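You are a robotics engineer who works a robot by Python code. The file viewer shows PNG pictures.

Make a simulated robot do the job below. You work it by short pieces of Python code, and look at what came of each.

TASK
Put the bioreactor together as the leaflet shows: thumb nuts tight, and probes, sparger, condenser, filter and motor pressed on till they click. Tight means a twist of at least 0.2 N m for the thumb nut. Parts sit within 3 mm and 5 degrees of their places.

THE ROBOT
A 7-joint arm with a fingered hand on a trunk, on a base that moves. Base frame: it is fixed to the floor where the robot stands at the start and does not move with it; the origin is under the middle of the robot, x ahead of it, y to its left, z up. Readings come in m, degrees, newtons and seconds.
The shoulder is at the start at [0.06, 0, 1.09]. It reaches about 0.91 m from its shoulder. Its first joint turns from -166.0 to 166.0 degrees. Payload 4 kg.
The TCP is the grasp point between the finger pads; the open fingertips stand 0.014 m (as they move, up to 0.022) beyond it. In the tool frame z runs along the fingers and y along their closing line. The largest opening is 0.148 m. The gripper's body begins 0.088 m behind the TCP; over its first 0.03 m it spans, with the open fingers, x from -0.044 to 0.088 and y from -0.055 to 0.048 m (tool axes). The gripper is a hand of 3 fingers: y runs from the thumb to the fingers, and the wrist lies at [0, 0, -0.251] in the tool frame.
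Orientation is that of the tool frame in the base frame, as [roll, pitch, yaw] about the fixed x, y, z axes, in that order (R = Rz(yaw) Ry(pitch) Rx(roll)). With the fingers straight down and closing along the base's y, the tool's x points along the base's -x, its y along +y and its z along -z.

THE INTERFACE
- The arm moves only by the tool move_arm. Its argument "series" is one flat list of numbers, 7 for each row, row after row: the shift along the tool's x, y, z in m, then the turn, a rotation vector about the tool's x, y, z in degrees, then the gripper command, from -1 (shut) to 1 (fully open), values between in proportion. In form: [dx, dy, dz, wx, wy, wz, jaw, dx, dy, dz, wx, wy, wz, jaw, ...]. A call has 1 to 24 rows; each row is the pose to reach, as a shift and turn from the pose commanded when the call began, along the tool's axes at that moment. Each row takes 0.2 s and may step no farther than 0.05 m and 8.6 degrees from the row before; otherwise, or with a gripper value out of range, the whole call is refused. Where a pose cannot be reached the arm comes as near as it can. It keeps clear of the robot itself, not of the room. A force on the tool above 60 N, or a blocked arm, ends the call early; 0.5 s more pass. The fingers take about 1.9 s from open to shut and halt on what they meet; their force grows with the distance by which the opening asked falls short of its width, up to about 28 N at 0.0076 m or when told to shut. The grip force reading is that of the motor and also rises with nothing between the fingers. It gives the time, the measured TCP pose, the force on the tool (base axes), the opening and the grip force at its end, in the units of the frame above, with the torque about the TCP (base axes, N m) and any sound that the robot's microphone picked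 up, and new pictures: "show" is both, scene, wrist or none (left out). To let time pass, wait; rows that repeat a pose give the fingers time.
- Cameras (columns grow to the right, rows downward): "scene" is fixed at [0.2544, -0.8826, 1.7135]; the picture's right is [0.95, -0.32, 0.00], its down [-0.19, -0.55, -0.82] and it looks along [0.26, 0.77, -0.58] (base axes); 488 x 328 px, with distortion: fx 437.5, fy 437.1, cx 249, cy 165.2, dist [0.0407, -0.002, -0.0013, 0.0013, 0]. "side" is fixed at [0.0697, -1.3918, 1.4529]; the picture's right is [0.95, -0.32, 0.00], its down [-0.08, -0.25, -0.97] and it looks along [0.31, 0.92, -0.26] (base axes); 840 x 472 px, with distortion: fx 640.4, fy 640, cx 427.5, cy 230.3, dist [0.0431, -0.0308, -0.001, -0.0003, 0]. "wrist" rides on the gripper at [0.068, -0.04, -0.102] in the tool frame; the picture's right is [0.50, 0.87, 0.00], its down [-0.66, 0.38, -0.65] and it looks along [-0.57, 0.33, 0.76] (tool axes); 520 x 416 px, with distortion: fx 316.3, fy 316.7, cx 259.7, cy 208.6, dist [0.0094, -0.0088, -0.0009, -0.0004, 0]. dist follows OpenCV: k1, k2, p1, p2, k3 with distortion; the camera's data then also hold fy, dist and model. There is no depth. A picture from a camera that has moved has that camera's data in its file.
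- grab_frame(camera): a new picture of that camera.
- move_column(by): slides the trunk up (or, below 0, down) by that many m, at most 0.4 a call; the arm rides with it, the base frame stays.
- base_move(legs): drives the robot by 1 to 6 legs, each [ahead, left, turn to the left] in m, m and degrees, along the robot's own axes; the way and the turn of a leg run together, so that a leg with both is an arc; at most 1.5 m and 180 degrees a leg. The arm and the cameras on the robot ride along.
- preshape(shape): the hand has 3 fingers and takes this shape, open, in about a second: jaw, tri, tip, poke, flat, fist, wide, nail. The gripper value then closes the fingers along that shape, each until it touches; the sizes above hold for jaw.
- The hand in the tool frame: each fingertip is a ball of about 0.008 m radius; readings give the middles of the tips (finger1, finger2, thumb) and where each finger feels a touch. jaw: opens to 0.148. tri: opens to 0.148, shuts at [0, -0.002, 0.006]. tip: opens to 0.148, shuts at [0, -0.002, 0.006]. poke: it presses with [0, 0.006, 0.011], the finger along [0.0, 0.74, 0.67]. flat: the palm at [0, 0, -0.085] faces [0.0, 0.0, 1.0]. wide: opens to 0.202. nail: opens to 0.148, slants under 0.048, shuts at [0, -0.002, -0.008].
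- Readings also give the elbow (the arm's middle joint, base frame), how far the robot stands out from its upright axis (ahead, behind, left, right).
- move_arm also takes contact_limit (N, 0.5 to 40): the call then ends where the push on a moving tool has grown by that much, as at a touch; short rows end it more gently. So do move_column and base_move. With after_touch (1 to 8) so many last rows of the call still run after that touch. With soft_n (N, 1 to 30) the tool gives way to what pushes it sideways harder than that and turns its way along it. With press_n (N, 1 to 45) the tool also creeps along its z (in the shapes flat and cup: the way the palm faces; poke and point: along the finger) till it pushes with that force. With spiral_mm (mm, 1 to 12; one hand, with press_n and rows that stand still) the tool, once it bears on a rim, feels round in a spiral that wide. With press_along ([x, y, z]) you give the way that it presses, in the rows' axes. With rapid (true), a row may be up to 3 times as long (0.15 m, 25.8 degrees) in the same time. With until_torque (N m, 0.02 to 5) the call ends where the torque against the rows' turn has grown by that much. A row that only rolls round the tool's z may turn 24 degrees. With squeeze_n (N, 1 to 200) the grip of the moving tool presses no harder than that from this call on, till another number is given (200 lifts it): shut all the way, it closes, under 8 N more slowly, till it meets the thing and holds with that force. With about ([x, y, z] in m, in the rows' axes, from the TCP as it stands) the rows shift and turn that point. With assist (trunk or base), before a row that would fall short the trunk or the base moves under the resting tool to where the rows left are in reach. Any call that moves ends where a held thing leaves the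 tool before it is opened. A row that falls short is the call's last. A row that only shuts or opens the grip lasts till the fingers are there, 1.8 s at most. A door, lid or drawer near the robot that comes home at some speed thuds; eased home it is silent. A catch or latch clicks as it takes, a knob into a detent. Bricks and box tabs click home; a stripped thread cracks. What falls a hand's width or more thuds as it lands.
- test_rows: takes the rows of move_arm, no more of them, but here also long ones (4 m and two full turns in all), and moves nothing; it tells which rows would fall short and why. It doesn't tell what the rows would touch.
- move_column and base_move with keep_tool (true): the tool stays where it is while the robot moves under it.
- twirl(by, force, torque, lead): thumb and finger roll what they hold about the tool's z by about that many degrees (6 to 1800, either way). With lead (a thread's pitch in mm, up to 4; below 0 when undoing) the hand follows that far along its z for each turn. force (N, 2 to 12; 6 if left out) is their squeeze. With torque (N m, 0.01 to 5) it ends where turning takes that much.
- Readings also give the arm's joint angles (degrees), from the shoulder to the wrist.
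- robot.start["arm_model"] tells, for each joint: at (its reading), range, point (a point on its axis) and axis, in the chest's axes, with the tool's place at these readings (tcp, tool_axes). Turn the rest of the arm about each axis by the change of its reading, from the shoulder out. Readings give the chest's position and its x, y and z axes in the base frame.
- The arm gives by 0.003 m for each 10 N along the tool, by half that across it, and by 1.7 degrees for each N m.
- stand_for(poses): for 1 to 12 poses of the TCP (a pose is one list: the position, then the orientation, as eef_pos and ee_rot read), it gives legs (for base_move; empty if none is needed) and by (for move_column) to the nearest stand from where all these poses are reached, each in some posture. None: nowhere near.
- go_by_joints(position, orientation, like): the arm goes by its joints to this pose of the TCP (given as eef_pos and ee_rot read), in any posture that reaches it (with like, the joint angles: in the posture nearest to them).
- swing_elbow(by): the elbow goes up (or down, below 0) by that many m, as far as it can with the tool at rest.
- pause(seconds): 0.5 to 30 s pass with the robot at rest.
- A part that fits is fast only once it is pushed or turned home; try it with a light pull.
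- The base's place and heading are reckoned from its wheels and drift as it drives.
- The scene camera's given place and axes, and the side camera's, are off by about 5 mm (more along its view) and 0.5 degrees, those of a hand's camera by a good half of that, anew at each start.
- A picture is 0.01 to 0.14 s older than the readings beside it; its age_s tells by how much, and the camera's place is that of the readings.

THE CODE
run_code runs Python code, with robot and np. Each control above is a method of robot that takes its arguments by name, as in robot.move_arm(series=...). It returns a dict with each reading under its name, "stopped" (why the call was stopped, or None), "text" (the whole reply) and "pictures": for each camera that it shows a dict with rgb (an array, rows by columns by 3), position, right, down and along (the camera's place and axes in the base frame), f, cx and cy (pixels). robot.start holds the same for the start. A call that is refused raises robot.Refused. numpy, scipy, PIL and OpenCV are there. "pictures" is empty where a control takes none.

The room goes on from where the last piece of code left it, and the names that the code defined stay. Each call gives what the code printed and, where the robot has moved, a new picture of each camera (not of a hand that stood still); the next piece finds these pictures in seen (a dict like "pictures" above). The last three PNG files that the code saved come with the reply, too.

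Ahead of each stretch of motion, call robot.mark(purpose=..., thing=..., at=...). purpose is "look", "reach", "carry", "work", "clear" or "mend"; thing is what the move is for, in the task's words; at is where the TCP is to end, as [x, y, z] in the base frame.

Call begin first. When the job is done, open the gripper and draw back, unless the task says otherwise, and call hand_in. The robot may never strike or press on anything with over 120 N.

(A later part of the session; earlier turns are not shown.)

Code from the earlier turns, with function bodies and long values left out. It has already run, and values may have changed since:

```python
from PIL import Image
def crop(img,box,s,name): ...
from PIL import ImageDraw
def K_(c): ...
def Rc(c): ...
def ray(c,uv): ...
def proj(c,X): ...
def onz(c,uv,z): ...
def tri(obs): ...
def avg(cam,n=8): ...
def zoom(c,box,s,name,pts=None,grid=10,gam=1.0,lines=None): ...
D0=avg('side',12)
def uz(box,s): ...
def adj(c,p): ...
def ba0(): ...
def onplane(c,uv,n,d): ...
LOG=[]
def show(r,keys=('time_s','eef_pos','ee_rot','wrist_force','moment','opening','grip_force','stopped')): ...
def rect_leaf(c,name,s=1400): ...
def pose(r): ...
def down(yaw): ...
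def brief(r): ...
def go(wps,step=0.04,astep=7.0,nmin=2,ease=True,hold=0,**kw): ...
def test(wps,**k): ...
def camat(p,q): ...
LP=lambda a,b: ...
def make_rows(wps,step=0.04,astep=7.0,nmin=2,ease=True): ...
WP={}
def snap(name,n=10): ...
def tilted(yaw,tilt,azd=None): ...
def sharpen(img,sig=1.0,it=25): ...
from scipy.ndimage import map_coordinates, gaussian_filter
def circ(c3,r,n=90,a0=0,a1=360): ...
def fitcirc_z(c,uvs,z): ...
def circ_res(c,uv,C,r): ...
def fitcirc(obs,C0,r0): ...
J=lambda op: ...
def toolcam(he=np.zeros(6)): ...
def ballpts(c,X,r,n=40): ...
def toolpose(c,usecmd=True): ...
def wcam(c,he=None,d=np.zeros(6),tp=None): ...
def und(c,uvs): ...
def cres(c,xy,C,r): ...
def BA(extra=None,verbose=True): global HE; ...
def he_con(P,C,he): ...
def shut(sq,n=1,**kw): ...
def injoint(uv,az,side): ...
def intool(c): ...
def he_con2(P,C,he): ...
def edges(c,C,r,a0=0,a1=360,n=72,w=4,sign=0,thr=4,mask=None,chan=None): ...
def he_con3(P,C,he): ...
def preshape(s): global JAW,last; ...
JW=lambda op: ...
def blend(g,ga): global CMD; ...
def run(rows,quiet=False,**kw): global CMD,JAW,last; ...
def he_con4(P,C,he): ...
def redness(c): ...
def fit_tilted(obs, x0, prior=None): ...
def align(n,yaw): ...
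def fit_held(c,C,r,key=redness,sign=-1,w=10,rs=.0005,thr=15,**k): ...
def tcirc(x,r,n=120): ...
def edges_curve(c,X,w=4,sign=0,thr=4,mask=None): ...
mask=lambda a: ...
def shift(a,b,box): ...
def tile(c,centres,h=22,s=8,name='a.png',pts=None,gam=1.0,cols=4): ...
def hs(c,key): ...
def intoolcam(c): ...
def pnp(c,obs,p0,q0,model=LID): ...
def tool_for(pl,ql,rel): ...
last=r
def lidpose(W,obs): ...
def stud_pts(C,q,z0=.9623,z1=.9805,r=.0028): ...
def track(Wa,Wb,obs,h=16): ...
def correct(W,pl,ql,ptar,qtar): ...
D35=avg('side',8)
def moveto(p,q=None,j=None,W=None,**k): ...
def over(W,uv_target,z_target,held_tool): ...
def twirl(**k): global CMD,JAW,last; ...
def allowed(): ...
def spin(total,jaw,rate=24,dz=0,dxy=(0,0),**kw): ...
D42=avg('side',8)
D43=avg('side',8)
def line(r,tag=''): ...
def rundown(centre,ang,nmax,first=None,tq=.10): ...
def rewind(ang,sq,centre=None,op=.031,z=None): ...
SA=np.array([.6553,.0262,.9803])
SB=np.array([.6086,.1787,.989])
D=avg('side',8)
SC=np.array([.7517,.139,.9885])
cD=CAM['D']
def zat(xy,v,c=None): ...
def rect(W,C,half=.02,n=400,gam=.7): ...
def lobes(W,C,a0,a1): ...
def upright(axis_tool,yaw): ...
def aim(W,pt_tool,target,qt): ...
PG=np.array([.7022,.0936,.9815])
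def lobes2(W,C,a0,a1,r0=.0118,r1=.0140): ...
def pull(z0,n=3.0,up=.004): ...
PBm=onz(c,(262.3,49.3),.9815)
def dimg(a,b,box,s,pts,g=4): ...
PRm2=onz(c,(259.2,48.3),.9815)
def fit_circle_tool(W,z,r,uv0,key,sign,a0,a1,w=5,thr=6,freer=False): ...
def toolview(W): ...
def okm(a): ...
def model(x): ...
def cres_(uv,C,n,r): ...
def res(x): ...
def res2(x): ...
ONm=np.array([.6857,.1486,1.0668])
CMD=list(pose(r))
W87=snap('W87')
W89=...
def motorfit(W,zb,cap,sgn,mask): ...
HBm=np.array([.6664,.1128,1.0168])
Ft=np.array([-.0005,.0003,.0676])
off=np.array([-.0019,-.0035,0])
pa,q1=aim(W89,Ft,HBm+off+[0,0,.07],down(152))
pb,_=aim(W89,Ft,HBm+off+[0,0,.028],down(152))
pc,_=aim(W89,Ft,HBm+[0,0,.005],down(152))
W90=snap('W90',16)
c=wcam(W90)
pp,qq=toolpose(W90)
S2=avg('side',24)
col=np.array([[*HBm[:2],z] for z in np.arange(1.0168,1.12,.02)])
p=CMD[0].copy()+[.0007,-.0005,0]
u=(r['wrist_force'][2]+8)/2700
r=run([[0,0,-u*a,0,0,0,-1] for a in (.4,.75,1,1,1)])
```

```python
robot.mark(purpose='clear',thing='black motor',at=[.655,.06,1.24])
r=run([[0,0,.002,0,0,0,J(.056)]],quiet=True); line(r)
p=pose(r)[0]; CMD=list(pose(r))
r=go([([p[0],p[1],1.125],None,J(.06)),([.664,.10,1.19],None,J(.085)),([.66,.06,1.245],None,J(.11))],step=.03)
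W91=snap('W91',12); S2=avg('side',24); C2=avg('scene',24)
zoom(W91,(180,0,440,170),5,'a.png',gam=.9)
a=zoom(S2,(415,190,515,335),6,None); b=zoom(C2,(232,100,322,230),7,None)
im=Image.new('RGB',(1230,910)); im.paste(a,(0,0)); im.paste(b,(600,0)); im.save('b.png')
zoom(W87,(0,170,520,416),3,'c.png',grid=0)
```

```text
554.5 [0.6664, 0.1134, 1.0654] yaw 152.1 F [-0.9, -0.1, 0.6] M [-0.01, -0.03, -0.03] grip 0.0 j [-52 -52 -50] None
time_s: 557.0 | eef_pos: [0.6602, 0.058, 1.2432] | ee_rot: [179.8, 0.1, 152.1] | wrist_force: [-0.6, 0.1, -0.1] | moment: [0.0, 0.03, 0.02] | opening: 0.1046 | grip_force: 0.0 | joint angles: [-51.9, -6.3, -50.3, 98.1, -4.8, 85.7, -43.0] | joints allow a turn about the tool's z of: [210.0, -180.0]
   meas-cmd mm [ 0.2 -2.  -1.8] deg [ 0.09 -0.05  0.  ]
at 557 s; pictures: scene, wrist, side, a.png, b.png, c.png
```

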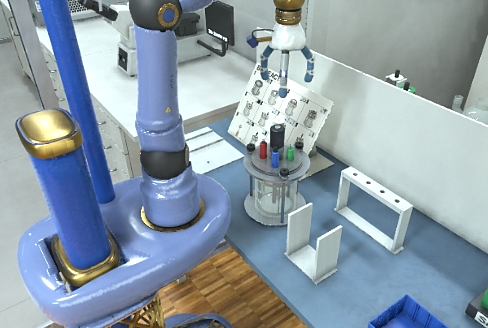

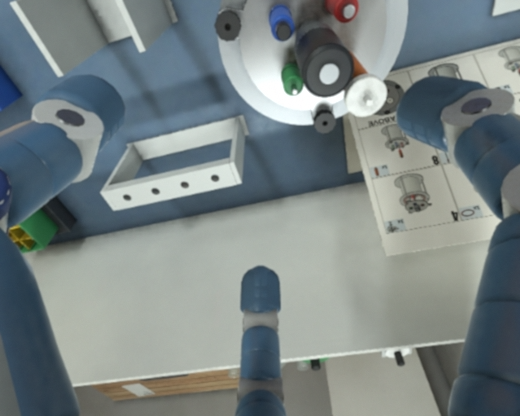

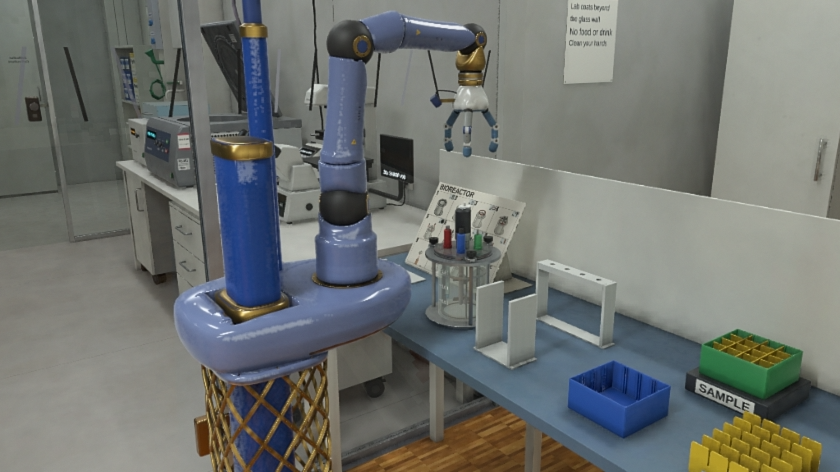

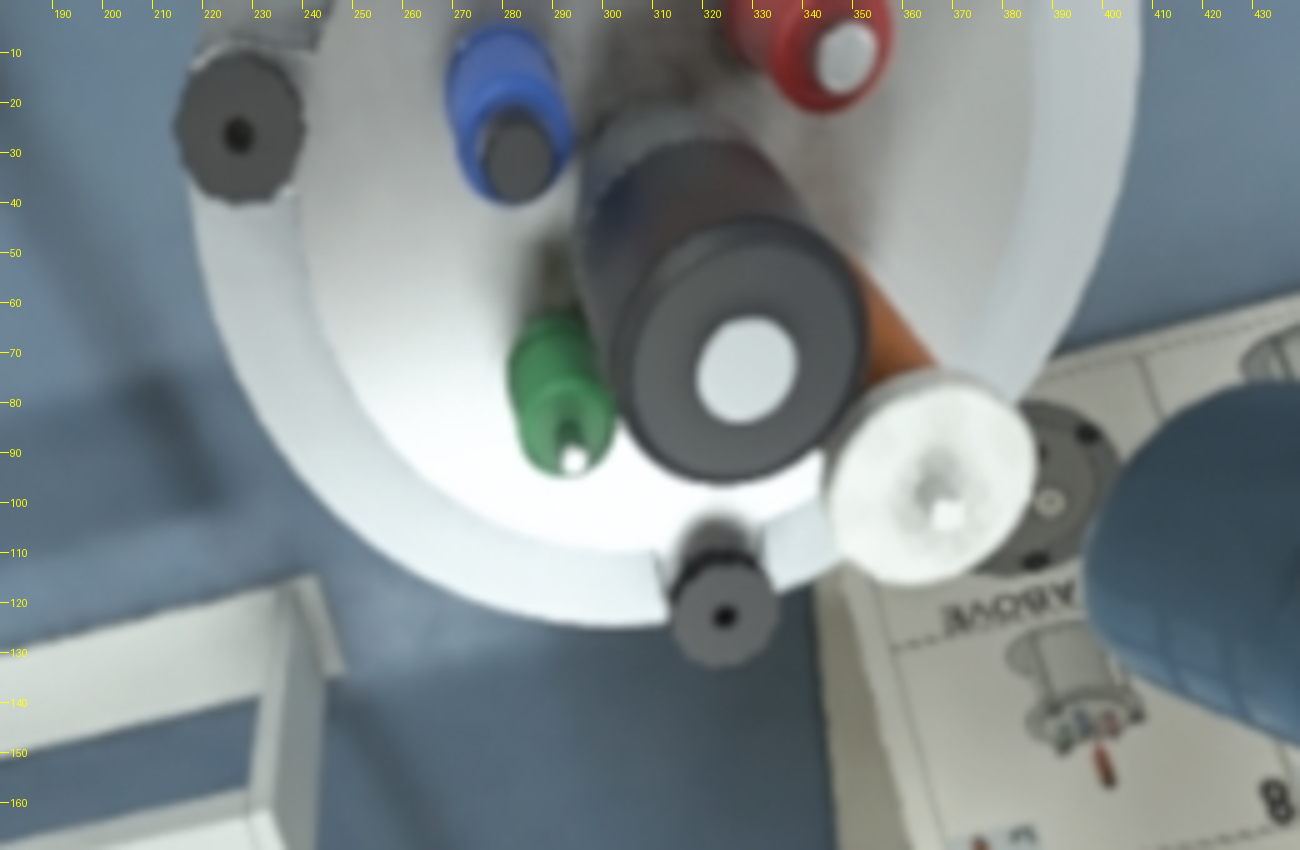

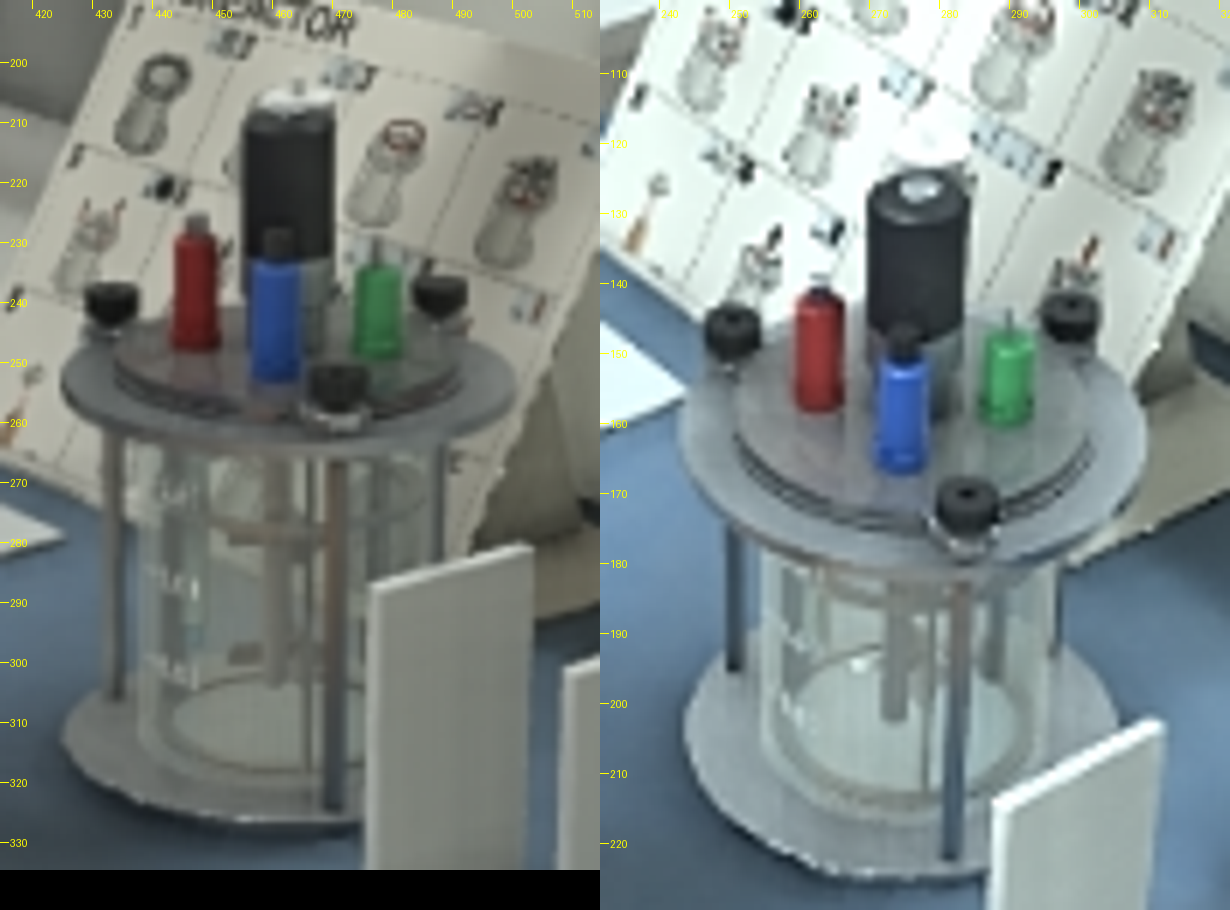

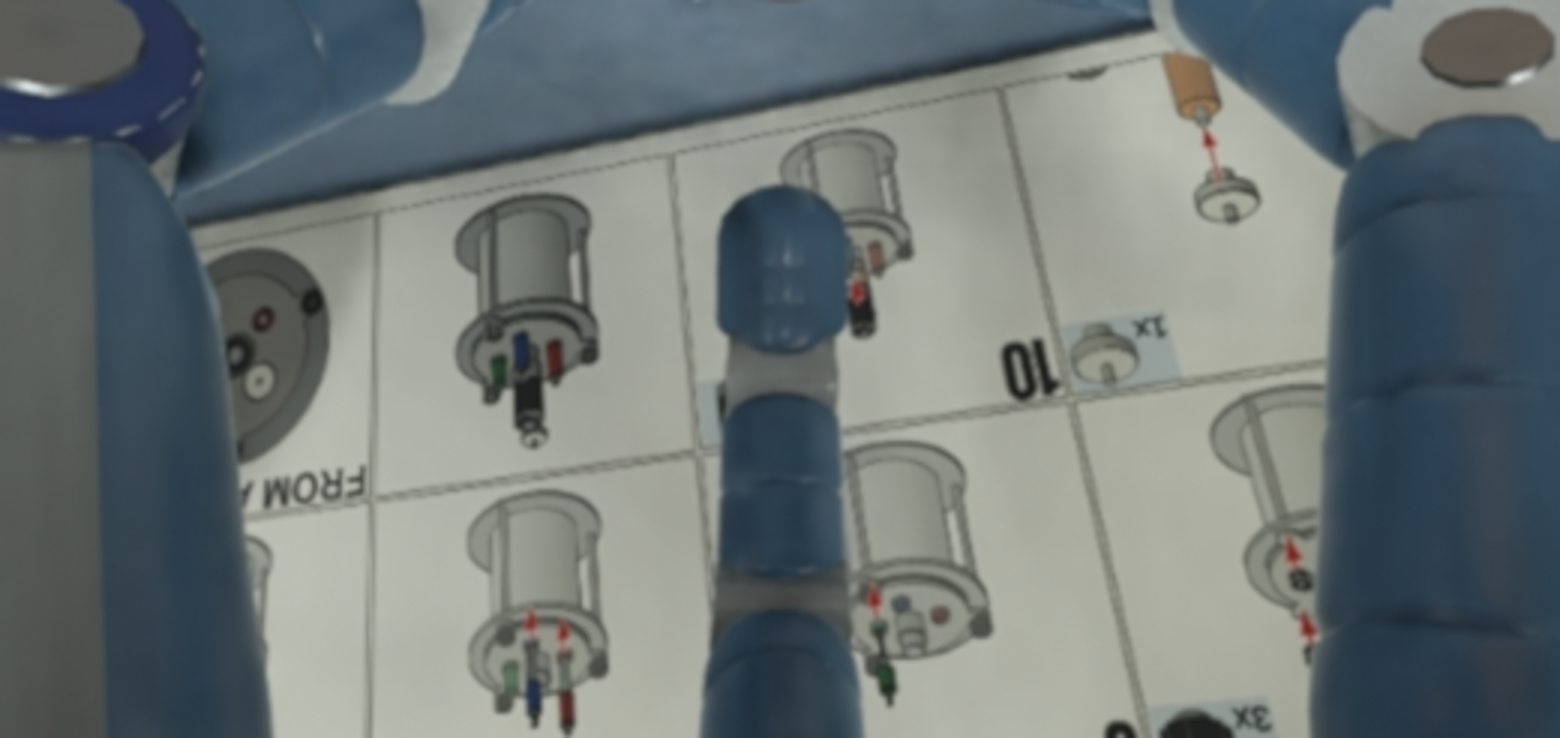

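```python
c=wcam(W91)
for k,uv,z,ref in (('motor',(329,73.3),1.0816,HBm),('filter',(369,102.2),1.0905,ONm),('green',(294.4,91.5),1.0273,PG),('blue',(283.2,31.7),1.0373,PBm),('red',(348.7,11),1.0313,PRm2),('nutA',(227.3,26.5),.9885,SA),('nutC',(324.4,122.8),.9885,SC)):
    X=onz(c,uv,z); print(k,((X[:2]-np.array(ref)[:2])*1e3).round(1))
for k,b in dict(base=(425,305,450,328),stand=(505,340,540,370),rack=(598,278,620,350),leaflet=(436,180,456,200),bluebox=(566,358,672,436),tray=(408,270,428,286)).items(): print(k,shift(D0,S2,b))
ims=[]
for n,uv,z in (('W41',(261.5,191),.990),('W42',(255.5,191),.9885),('W53',(259.1,142.3),.9885),('W55',(268.4,187.6),.9885)):
    W=WP[n]; C=onz(wcam(W),uv,z); im=Image.fromarray(rect(W,C,n=400,half=.018,gam=.5)); d=ImageDraw.Draw(im)
    for a in range(0,360,30):
        ca,sa=np.cos(np.radians(a)),np.sin(np.radians(a)); d.line([200+156*ca,200-156*sa,200+175*ca,200-175*sa],fill=(255,0,255))
    d.text((3,3),n,fill='yellow'); ims.append(np.array(im))
Image.fromarray(np.hstack(ims)).save('a.png')
ims=[np.array(zoom(X_,(420,222,505,268),9,None)) for X_ in (D35,D42,D43,D)]
Image.fromarray(np.vstack([np.hstack(ims[:2]),np.hstack(ims[2:])])).save('b.png')
```

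```text
motor [-0.5  0.2]
filter [-1.5 -1. ]
green [-0.7  0.3]
blue [-0.4  0.1]
red [0.3 0.3]
nutA [-0.2 -0.6]
nutC [ 0.  -0.3]
base [-0.35 -0.39]
stand [ 0.32 -0.28]
rack [-0.15  0.07]
leaflet [-0.01 -0.02]
bluebox [ 0.05 -0.03]
tray [ 0.42 -0.14]
at 557 s; pictures: a.png, b.png
```

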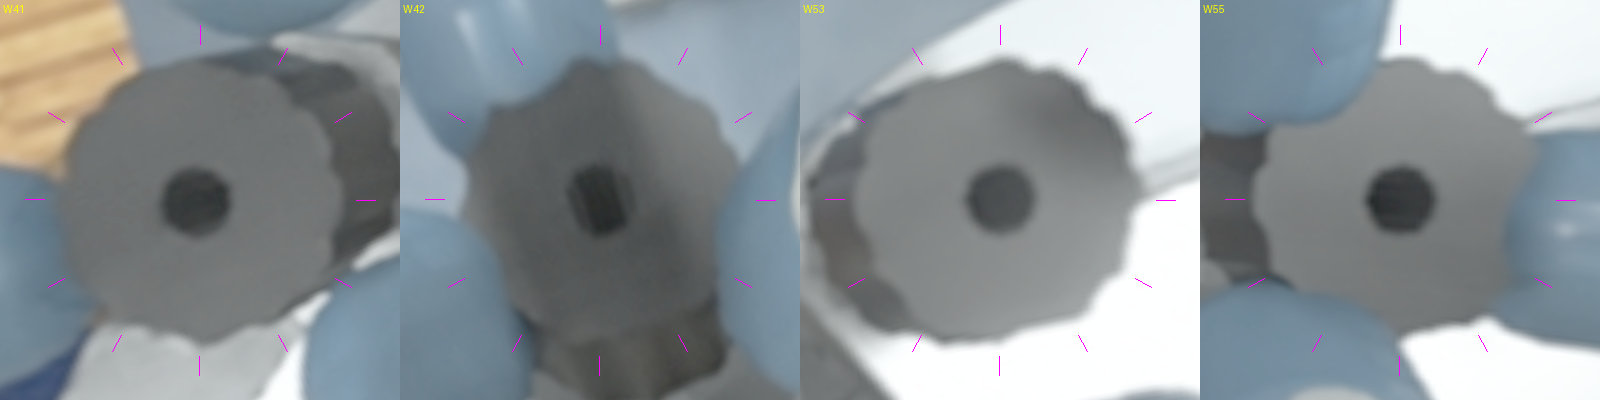

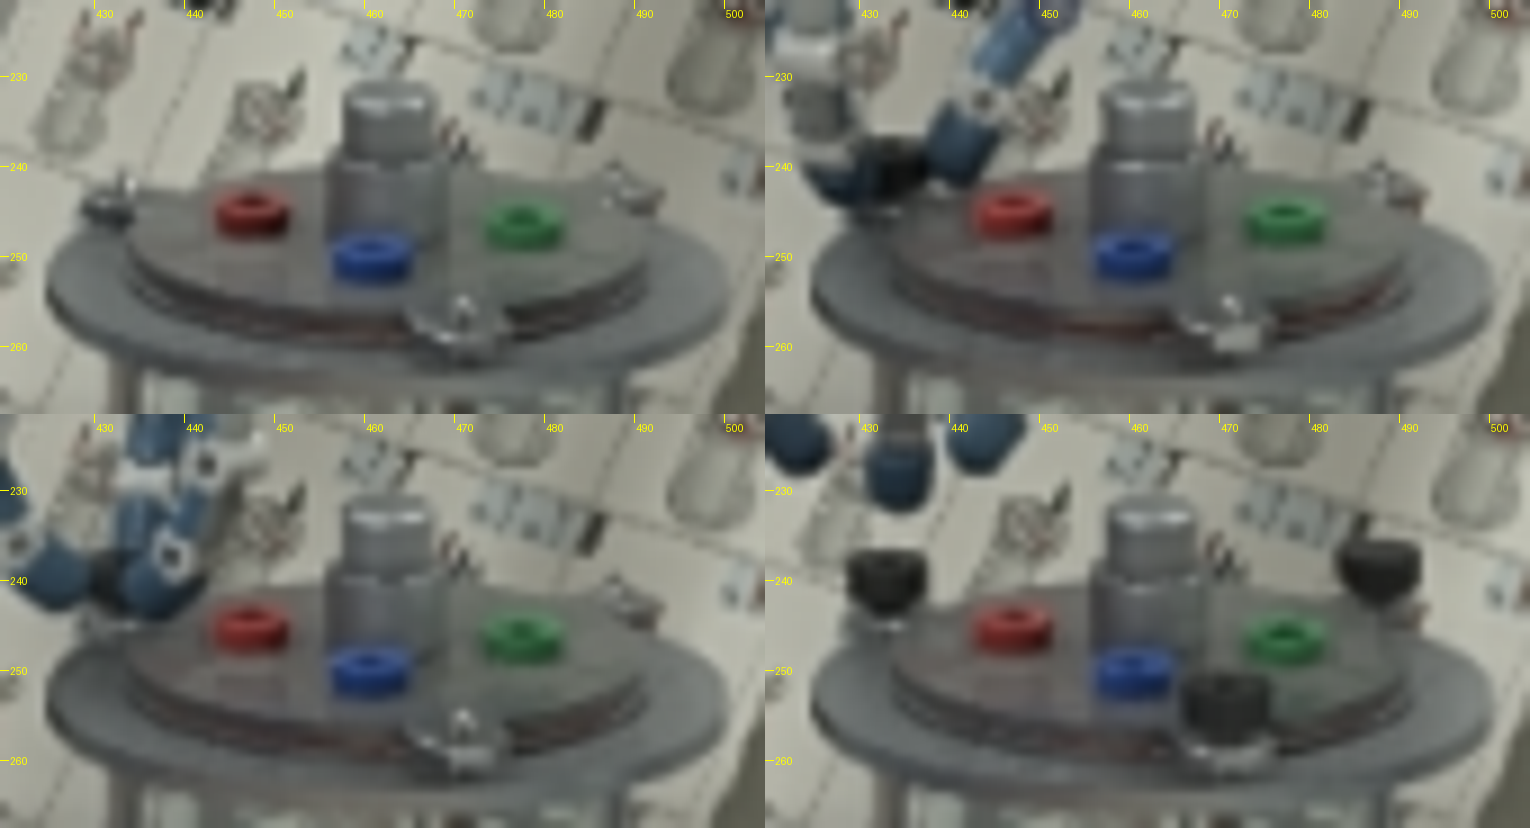

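```python
ims=[]
for S_,names in ((SA,('W63','W69','W78','W85','W90')),(SB,('W55','W53','W69','W76','W90'))):
    for n in names:
        W=WP[n]; c=wcam(W); C=np.r_[S_[:2],.9885]; uv=proj(c,C)[0]
        g=gaussian_filter(W['rgb'].astype(float).mean(2),1.5); u,v=int(round(uv[0])),int(round(uv[1]))
        if 8<v<400 and 8<u<510:
            sub=g[v-6:v+7,u-6:u+7]; j=np.unravel_index(sub.argmin(),sub.shape); C=onz(c,(u-6+j[1],v-6+j[0]),.9885)
        im=Image.fromarray(rect(W,C,n=320,half=.018,gam=.6)); d=ImageDraw.Draw(im)
        for a in range(0,360,30):
            ca,sa=np.cos(np.radians(a)),np.sin(np.radians(a)); d.line([160+125*ca,160-125*sa,160+142*ca,160-142*sa],fill=(255,0,255))
        d.text((3,3),n,fill='yellow'); ims.append(np.array(im))
Image.fromarray(np.vstack([np.hstack(ims[:5]),np.hstack(ims[5:])])).save('a.png')
```

```text
at 557 s; pictures: a.png
```

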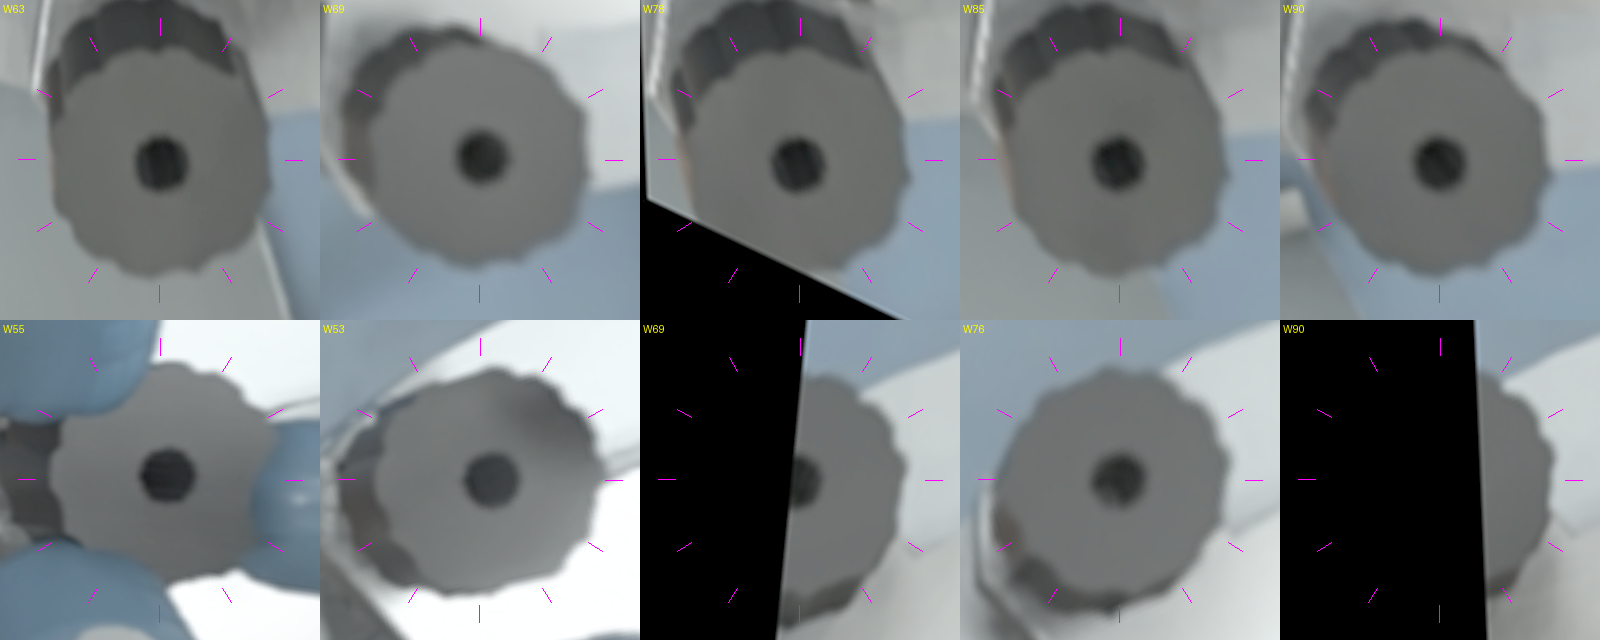

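```python
def nutcentre(W,C):
    c=wcam(W); C=np.array(C,float)
    for it in range(2):
        n=61; xs=np.linspace(-.006,.006,n); X,Y=np.meshgrid(xs,xs); P=np.c_[X.ravel()+C[0],Y.ravel()+C[1],np.full(n*n,C[2])]; uv=proj(c,P)
        if uv.min()<1 or uv[:,0].max()>518 or uv[:,1].max()>414: return None
        v=map_coordinates(W['rgb'].astype(float).mean(2),uv[:,::-1].T,order=1); hi=np.percentile(v,70); lo=np.percentile(v,4)
        if hi-lo<15: return None
        w_=np.clip(((hi+lo)/2-v)/(hi-lo)*4+.5,0,1); C[:2]+=[(w_*X.ravel()).sum()/w_.sum(),(w_*Y.ravel()).sum()/w_.sum()]
    return C
def profile(W,C):
    c=wcam(W); img=W['rgb'].astype(float); az=np.degrees(np.arctan2(*(C-c['position'])[[1,0]])); A=np.arange(-180,180,1.); rs=np.arange(.0108,.0150,.00005); out=np.full(len(A),np.nan)
    for i,a in enumerate(A):
        if abs((a-az+180)%360-180)>85: continue
        uv=proj(c,np.c_[C[0]+rs*np.cos(np.radians(a)),C[1]+rs*np.sin(np.radians(a)),np.full(len(rs),C[2])])
        if uv.min()<1 or uv[:,0].max()>518: continue
        V_=np.array([map_coordinates(img[...,k],uv[:,::-1].T,order=1) for k in range(3)]).T; d=V_[-1]-V_[0]
        if np.linalg.norm(d)<22: continue
        f=(V_-V_[0])@d/(d@d); out[i]=rs[0]+(1-np.clip(f,0,1)).mean()*(rs[-1]-rs[0])
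    return A,out*1e3
def phase(A,o):
    ok=np.isfinite(o); t=np.radians(A[ok])
    if ok.sum()<70: return None
    M=np.c_[np.ones(len(t)),np.cos(t),np.sin(t),np.cos(2*t),np.sin(2*t),np.cos(12*t),np.sin(12*t)]; s=np.linalg.lstsq(M,o[ok],rcond=None)[0]
    return int(ok.sum()),float(np.hypot(*s[-2:]).round(2)),float((np.degrees(np.arctan2(s[-1],s[-2]))/12%30).round(1)),float((M@s-o[ok]).std().round(2))
for nm,S_ in (('A',SA),('B',SB),('C',SC)):
    for k in range(53,92):
        W=WP.get('W%d'%k)
        if W is None: continue
        C=np.r_[S_[:2],.9885]; c=wcam(W)
        if (C-c['position'])@np.array(c['along'])<.03: continue
        C2_=nutcentre(W,C)
        if C2_ is None or np.linalg.norm(C2_-C)>.003: continue
        ph=phase(*profile(W,C2_))
        if ph: print(nm,k,'dist %.2f'%np.linalg.norm(C-c['position']),ph)
```

```text
A 61 dist 0.31 (161, 0.2, 19.2, 0.31)
A 62 dist 0.29 (170, 0.13, 16.4, 0.27)
A 63 dist 0.17 (170, 0.27, 17.6, 0.18)
A 67 dist 0.31 (170, 0.24, 18.8, 0.16)
A 68 dist 0.27 (170, 0.28, 20.8, 0.19)
A 69 dist 0.23 (170, 0.27, 21.8, 0.19)
A 72 dist 0.32 (170, 0.26, 22.8, 0.16)
A 73 dist 0.30 (170, 0.25, 22.7, 0.17)
A 74 dist 0.30 (170, 0.25, 22.8, 0.17)
A 75 dist 0.30 (170, 0.24, 22.2, 0.18)
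A 76 dist 0.24 (170, 0.27, 22.6, 0.17)
A 78 dist 0.22 (83, 0.32, 22.9, 0.11)
A 84 dist 0.27 (170, 0.25, 24.0, 0.15)
A 85 dist 0.24 (170, 0.24, 23.7, 0.17)
A 86 dist 0.23 (170, 0.29, 23.5, 0.15)
A 89 dist 0.30 (170, 0.25, 25.5, 0.15)
A 90 dist 0.22 (170, 0.29, 24.3, 0.17)
A 91 dist 0.36 (170, 0.25, 26.4, 0.13)
B 53 dist 0.15 (170, 0.32, 1.3, 0.18)
B 54 dist 0.12 (170, 0.36, 0.7, 0.25)
B 55 dist 0.12 (170, 0.2, 28.8, 0.27)
B 72 dist 0.30 (170, 0.22, 6.3, 0.18)
B 73 dist 0.29 (170, 0.21, 6.0, 0.17)
B 74 dist 0.29 (170, 0.21, 6.0, 0.17)
B 75 dist 0.28 (170, 0.17, 7.0, 0.16)
B 76 dist 0.23 (170, 0.25, 8.3, 0.16)
C 53 dist 0.25 (170, 0.13, 24.2, 0.1)
C 56 dist 0.15 (126, 0.31, 26.0, 0.1)
C 61 dist 0.31 (124, 0.2, 26.3, 0.13)
C 62 dist 0.30 (133, 0.19, 24.1, 0.1)
C 91 dist 0.40 (170, 0.13, 25.6, 0.05)
at 557 s; pictures: none, as the robot has not moved
```

```python
robot.mark(purpose='mend',thing='thumb nut A, crept back',at=[.6553,.0262,.989])
wps=[([.657,.032,1.17],down(190),J(.05)),([.6553,.0245,1.105],down(208.5),J(.036))]
r=go(wps,step=.03)
r=go([([.6553,.0255,1.028],down(208.5),None)],step=.01,contact_limit=4)
W92=snap('W92',10); CA=nutcentre(W92,np.r_[SA[:2],.9885]); print(CA,phase(*profile(W92,CA)),toolpose(W92)[0])
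```

```text
time_s: 559.2 | eef_pos: [0.6554, 0.0244, 1.1068] | ee_rot: [179.9, -0.2, -151.6] | wrist_force: [0.8, -0.2, -0.2] | moment: [0.01, 0.01, 0.0] | opening: 0.0352 | grip_force: 0.1 | joint angles: [-59.4, -3.6, -66.1, 120.5, -3.7, 61.3, -106.4] | joints allow a turn about the tool's z of: [280.0, -130.0]
   meas-cmd mm [ 0.1 -0.1  1.8] deg [-0.01  0.22 -0.1 ]
time_s: 562.7 | eef_pos: [0.6558, 0.0252, 1.0281] | ee_rot: [179.9, -0.2, -151.8] | wrist_force: [-0.4, 0.1, 0.0] | moment: [-0.01, -0.01, 0.01] | opening: 0.0368 | grip_force: 0.1 | joint angles: [-51.8, 13.0, -66.1, 128.0, 16.1, 48.1, -125.9] | joints allow a turn about the tool's z of: [350.0, -50.0]
   meas-cmd mm [ 0.5 -0.3  0.1] deg [-0.01  0.22 -0.3 ]
[0.6565 0.0269 0.9885] (167, 0.25, 24.7, 0.26) [0.6555 0.0249 1.028 ]
at 563 s; pictures: scene, wrist, side
```

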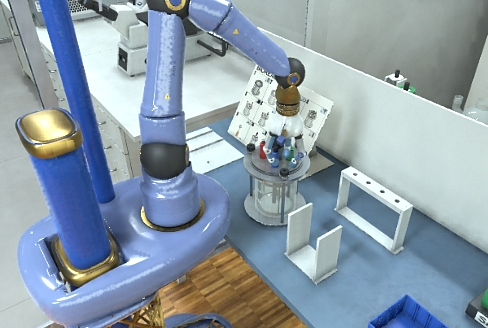

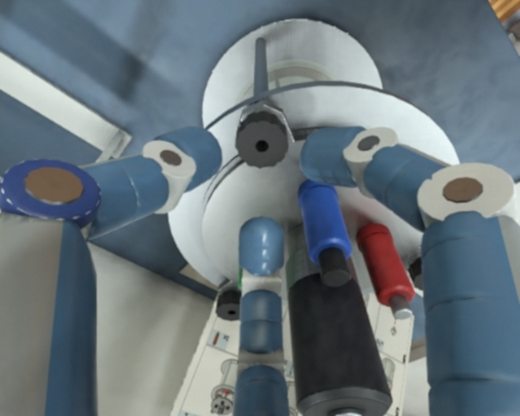

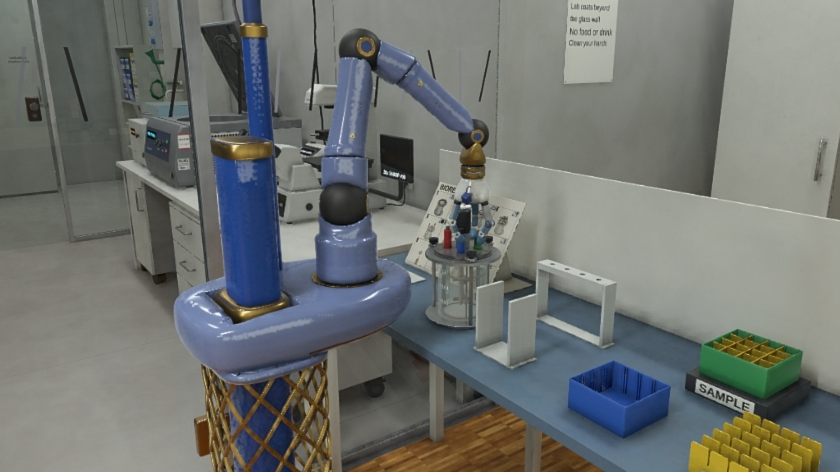

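```python
def retighten(W,Cn,q,tq=.33,amax=45,z=.9888):
    p=np.r_[Cn[:2],z]-(toolpose(W)[0]-CMD[0])
    r=go([(p,q,None)],step=.008,contact_limit=4,quiet=True); line(r,'down')
    if r['stopped']: return r
    r=shut(26,quiet=True); line(r,'shut'); m0=r['moment'][2]; print(r.get('touch'))
    ax=CMD[1].inv().apply([0,0,-1.]); n=int(amax/2.5)
    r=run([[0,0,0,*(ax*2.5*(i+1)),-1] for i in range(n)],until_torque=float(np.clip(tq-m0,.25,.40)),quiet=True); line(r,'twist'); print(r.get('touch'),r.get('heard'))
    r2=run([[0,0,0,0,0,0,J(.035)]],quiet=True); line(r2,'open')
    return r
r=retighten(W92,[.656,.0266],down(208.5))
```

```text
down 564.6 [0.6537, 0.0272, 0.9883] yaw -151.8 F [0.7, -0.1, 1.2] M [0.02, 0.03, 0.01] grip 0.0 j [ -44  -58 -133] None
shut 565.9 [0.6538, 0.027, 0.9883] yaw -151.7 F [0.0, -0.3, -0.1] M [-0.01, 0.02, 0.0] grip 18.4 j [ -44  -59 -133] None
[[0.0094, 0.0051, 0.0053], [-0.0131, 0.0056, 0.005], [0.0006, -0.0133, 0.0057]]
twist 571.9 [0.6513, 0.0223, 0.9892] yaw 163.3 F [-10.5, -9.7, 0.5] M [-0.13, -0.04, 0.08] grip 26.9 j [-53 -70 -97] None
[[0.0079, 0.0054, 0.0045], [-0.0063, -0.0093, 0.0021], [-0.003, -0.0087, 0.0041]] None
open 573.9 [0.6517, 0.0247, 0.9884] yaw 163.3 F [-0.4, -0.2, 0.2] M [-0.07, 0.0, 0.0] grip 0.0 j [-53 -70 -97] None
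at 574 s; pictures: scene, wrist, side
```

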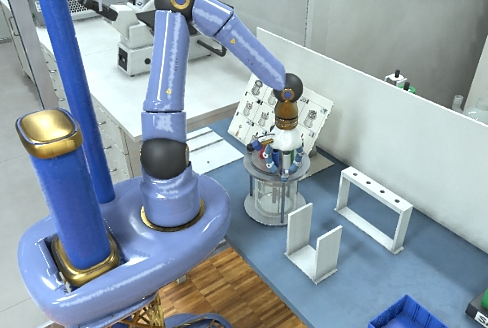

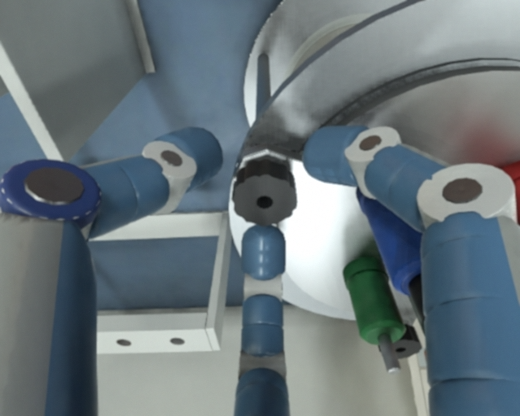

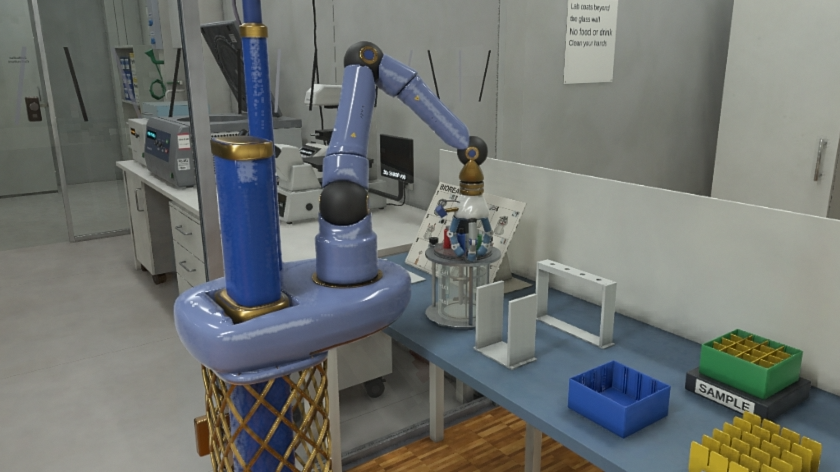

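```python
CMD=list(pose(last))
W93=snap('W93',10); CA2=nutcentre(W93,np.r_[SA[:2],.9885]); print(CA2,phase(*profile(W93,CA2)),toolpose(W93)[0])
S4=avg('side',16)
for k,b in dict(base=(425,305,450,328),flange=(424,248,440,262),rodB=(428,268,440,305),rodA=(465,270,476,322)).items(): print(k,shift(S2,S4,b))
ims=[]
for W,C in ((W92,CA),(W93,CA2)):
    im=Image.fromarray(rect(W,C,n=440,half=.018,gam=.6)); d=ImageDraw.Draw(im)
    for a in range(0,360,30):
        ca,sa=np.cos(np.radians(a)),np.sin(np.radians(a)); d.line([220+172*ca,220-172*sa,220+195*ca,220-195*sa],fill=(255,0,255))
    ims.append(np.array(im))
Image.fromarray(np.hstack(ims)).save('a.png')
print(LOG[-2])
```

```text
[0.6562 0.0271 0.9885] (165, 0.4, 8.7, 0.36) [0.6518 0.025  0.988 ]
base [0.08 0.12]
flange [0.01 0.  ]
rodB [0.19 0.03]
rodA [-0.02  0.02]
time_s: 571.9
eef_pos: [0.6513, 0.0223, 0.9892]
ee_rot: [-179.6, -0.2, 163.3]
wrist_force: [-10.5, -9.7, 0.5]
moment: [-0.13, -0.04, 0.08]
opening: 0.0167
grip_force: 26.9
shape: tip
fingertips: [[0.0131, 0.0059, 0.0056], [-0.009, -0.0139, -0.0031], [-0.0001, -0.012, 0.0026]]
touch: [[0.0079, 0.0054, 0.0045], [-0.0063, -0.0093, 0.0021], [-0.003, -0.0087, 0.0041]]
joint angles: [-52.6, 25.2, -70.3, 131.0, 33.5, 45.7, -97.1]
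elbow: [0.4185, 0.1108, 1.4457]
joints allow a turn about the tool's z of: [300.0, -90.0]
trunk travel left (down, up): [-0.58, 0.01]
robot x, y, heading: [0.2701, -0.0414, 16.8]
stands out: [0.44, 0.334, 0.328, 0.3]
chest position: [0.2721, -0.0409, 1.1452]
chest axes: [[0.9566, 0.2914, 0.0012], [-0.2914, 0.9566, 0.0002], [-0.0011, -0.0005, 1.0]]
at 574 s; pictures: a.png
```

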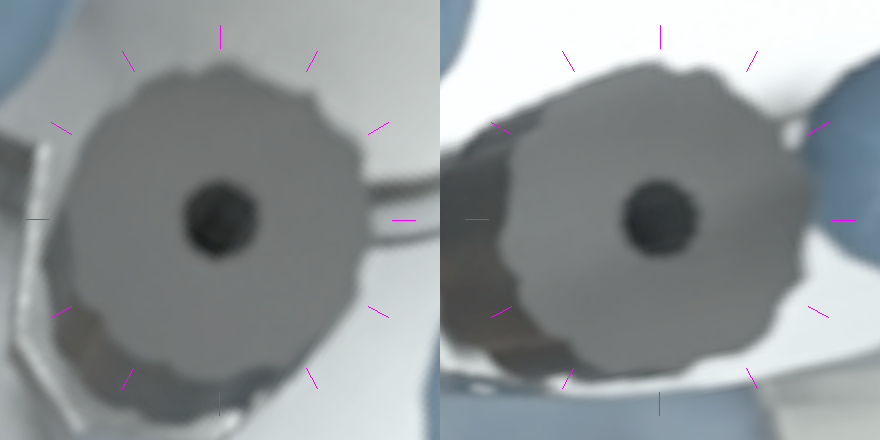

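```python
robot.mark(purpose='mend',thing='thumb nut B, crept back',at=[.6084,.1785,.989])
wps=[([.654,.0245,1.02],None,J(.036)),([.652,.022,1.10],None,None),([.622,.10,1.135],down(164),None),([.6078,.179,1.11],down(165),None)]
r=go(wps,step=.028)
r=go([([.608,.179,1.028],down(165),None)],step=.01,contact_limit=4)
W94=snap('W94',10); CB=nutcentre(W94,np.r_[SB[:2],.9885]); print(CB,phase(*profile(W94,CB)),toolpose(W94)[0])
if not r['stopped']:
    p=np.r_[CB[:2],.9886]-(toolpose(W94)[0]-CMD[0])
    r=go([(p,down(165),J(.036))],step=.008,contact_limit=4)
    W95=snap('W95',10); CB2=nutcentre(W95,CB); pp,qq=toolpose(W95); print('nut - hand mm',((CB2-pp)*1e3).round(1))
```

```text
time_s: 576.8 | eef_pos: [0.6107, 0.1777, 1.1101] | ee_rot: [179.6, 0.2, 165.1] | wrist_force: [-1.0, 0.3, -0.2] | moment: [0.05, 0.04, -0.03] | opening: 0.0358 | grip_force: 0.1 | joint angles: [-97.4, 30.6, -99.1, 117.3, 32.4, 70.8, -72.8] | joints allow a turn about the tool's z of: [280.0, -200.0]
   meas-cmd mm [ 2.9 -1.3  0.1] deg [ 0.33 -0.3   0.1 ]
time_s: 580.4 | eef_pos: [0.6093, 0.1818, 1.0285] | ee_rot: [179.5, 0.1, 165.0] | wrist_force: [0.0, 0.1, -0.1] | moment: [0.02, 0.0, 0.0] | opening: 0.0358 | grip_force: 0.1 | joint angles: [-87.8, 33.0, -84.4, 125.0, 40.1, 58.1, -77.4] | joints allow a turn about the tool's z of: [280.0, -120.0]
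   meas-cmd mm [1.3 2.8 0.5] deg [ 0.46 -0.23  0.  ]
[0.6081 0.1775 0.9885] (170, 0.27, 10.2, 0.21) [0.6091 0.1812 1.0284]
time_s: 582.5 | eef_pos: [0.6085, 0.1777, 0.9883] | ee_rot: [-180.0, 0.2, 165.1] | wrist_force: [0.1, -0.5, 0.5] | moment: [0.0, -0.04, -0.02] | opening: 0.0358 | grip_force: 0.0 | joint angles: [-81.9, 35.5, -76.7, 127.9, 45.2, 52.6, -81.5] | joints allow a turn about the tool's z of: [280.0, -120.0]
   meas-cmd mm [ 1.1  1.6 -0. ] deg [-0.05 -0.19  0.1 ]
nut - hand mm [0.8 0.5 0.2]
at 582 s; pictures: scene, wrist, side
```

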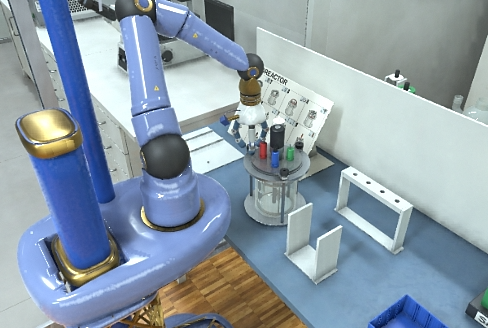

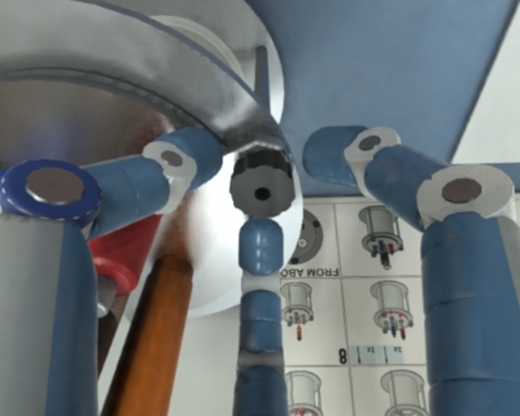

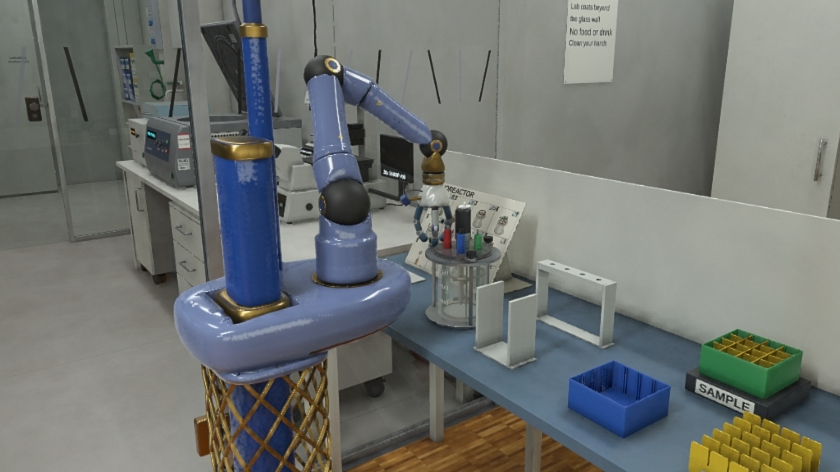

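```python
def twist(tq=.31,amax=42,sq=26,**kw):
    r=shut(sq,quiet=True); line(r,'shut'); m0=r['moment'][2]; print(r.get('touch'))
    ax=CMD[1].inv().apply([0,0,-1.]); n=int(amax/3)
    r=run([[0,0,0,*(ax*3*(i+1)),-1] for i in range(n)],until_torque=float(np.clip(tq-m0,.26,.38)),quiet=True,**kw); line(r,'twist'); print(r.get('touch'),r.get('heard'))
    r2=run([[0,0,0,0,0,0,J(.035)]],quiet=True); line(r2,'open')
    return r
r=twist(contact_limit=7)
CMD=list(pose(last))
W96=snap('W96',10); CB3=nutcentre(W96,CB); print(phase(*profile(W95,CB2)),phase(*profile(W96,CB3)))
ims=[]
for W,C in ((W95,CB2),(W96,CB3)):
    im=Image.fromarray(rect(W,C,n=440,half=.018,gam=.6)); d=ImageDraw.Draw(im)
    for a in range(0,360,30):
        ca,sa=np.cos(np.radians(a)),np.sin(np.radians(a)); d.line([220+172*ca,220-172*sa,220+195*ca,220-195*sa],fill=(255,0,255))
    ims.append(np.array(im))
Image.fromarray(np.hstack(ims)).save('a.png')
```

```text
shut 583.6 [0.6087, 0.1778, 0.9883] yaw 165.1 F [0.7, -0.4, 0.6] M [0.02, 0.02, 0.03] grip 18.6 j [-82 -77 -82] None
[[0.0115, 0.007, 0.0061], [-0.0104, 0.0076, 0.006], [0.0014, -0.013, 0.0062]]
   (CMD reset)
twist 586.7 [0.6066, 0.1783, 0.9871] yaw 136.1 F [-3.3, 0.2, 0.2] M [-0.02, -0.06, 0.31] grip 26.3 j [-84 -81 -58] stopped in row 11: the torque grew by the amount asked; the commanded pose is now the measured one
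[[0.0099, 0.0056, 0.0052], [-0.0107, 0.0092, 0.0048], [0.0001, -0.0112, 0.0052]] None
open 588.1 [0.608, 0.1787, 0.9878] yaw 135.6 F [0.0, 0.6, -0.1] M [0.01, 0.01, 0.0] grip 0.0 j [-84 -81 -57] None
(158, 0.26, 14.0, 0.22) (112, 0.27, 9.3, 0.28)
at 588 s; pictures: scene, wrist, side, a.png
```

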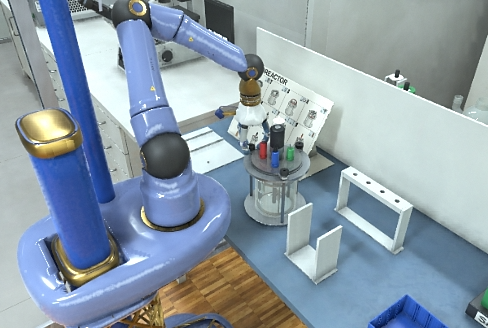

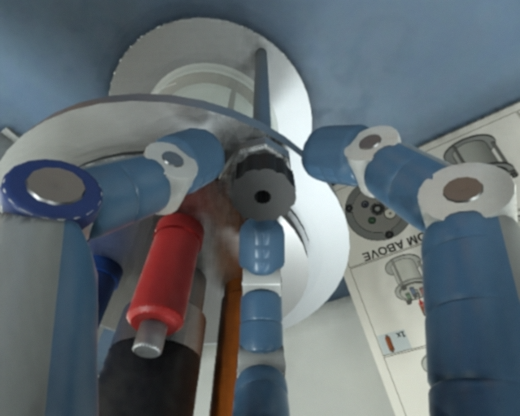

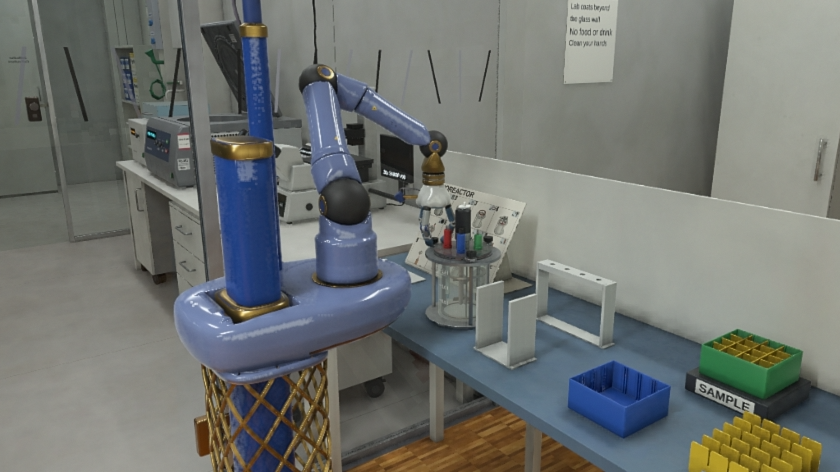

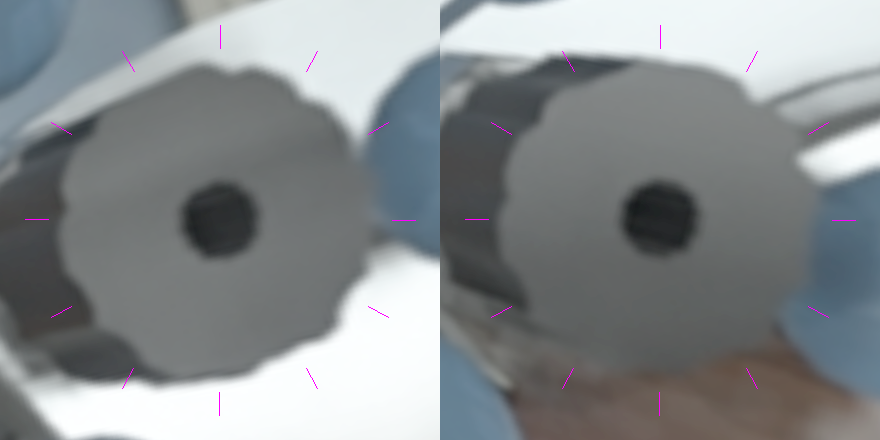

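```python
robot.mark(purpose='mend',thing='thumb nut C',at=[.7517,.139,.989])
wps=[([.6075,.1795,1.02],None,J(.035)),([.606,.182,1.105],None,None),([.68,.19,1.14],down(90),None),([.7535,.1392,1.112],down(41.7),J(.035))]
r=go(wps,step=.028,astep=7.5)
r=go([([.7525,.139,1.028],down(41.7),None)],step=.01,contact_limit=3.5)
W97=snap('W97',10); CCn=nutcentre(W97,np.r_[SC[:2],.9885]); print(CCn,phase(*profile(W97,CCn)),toolpose(W97)[0])
S4=avg('side',10); zoom(S4,(435,150,535,265),8,'a.png')
```

```text
time_s: 593.3 | eef_pos: [0.7527, 0.1369, 1.1124] | ee_rot: [-179.8, -0.1, 41.8] | wrist_force: [-0.3, 0.1, 0.5] | moment: [-0.02, -0.03, 0.01] | opening: 0.0358 | grip_force: 0.1 | joint angles: [-56.5, 56.7, -95.1, 94.3, 56.6, 92.0, 25.2] | joints allow a turn about the tool's z of: [150.0, -230.0]
   meas-cmd mm [-0.8 -2.3  0.4] deg [0.22 0.06 0.1 ]
time_s: 597.0 | eef_pos: [0.7539, 0.1384, 1.0285] | ee_rot: [-179.9, 0.0, 41.9] | wrist_force: [-1.5, 0.1, 0.6] | moment: [-0.02, -0.02, 0.0] | opening: 0.0358 | grip_force: 0.0 | joint angles: [-56.5, 62.9, -88.9, 102.0, 63.7, 83.8, 21.3] | joints allow a turn about the tool's z of: [150.0, -230.0]
   meas-cmd mm [ 1.4 -0.6  0.5] deg [0.07 0.07 0.2 ]
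[0.7516 0.1385 0.9885] (144, 0.21, 26.2, 0.2) [0.7539 0.1391 1.0281]
at 597 s; pictures: scene, wrist, side, a.png
```

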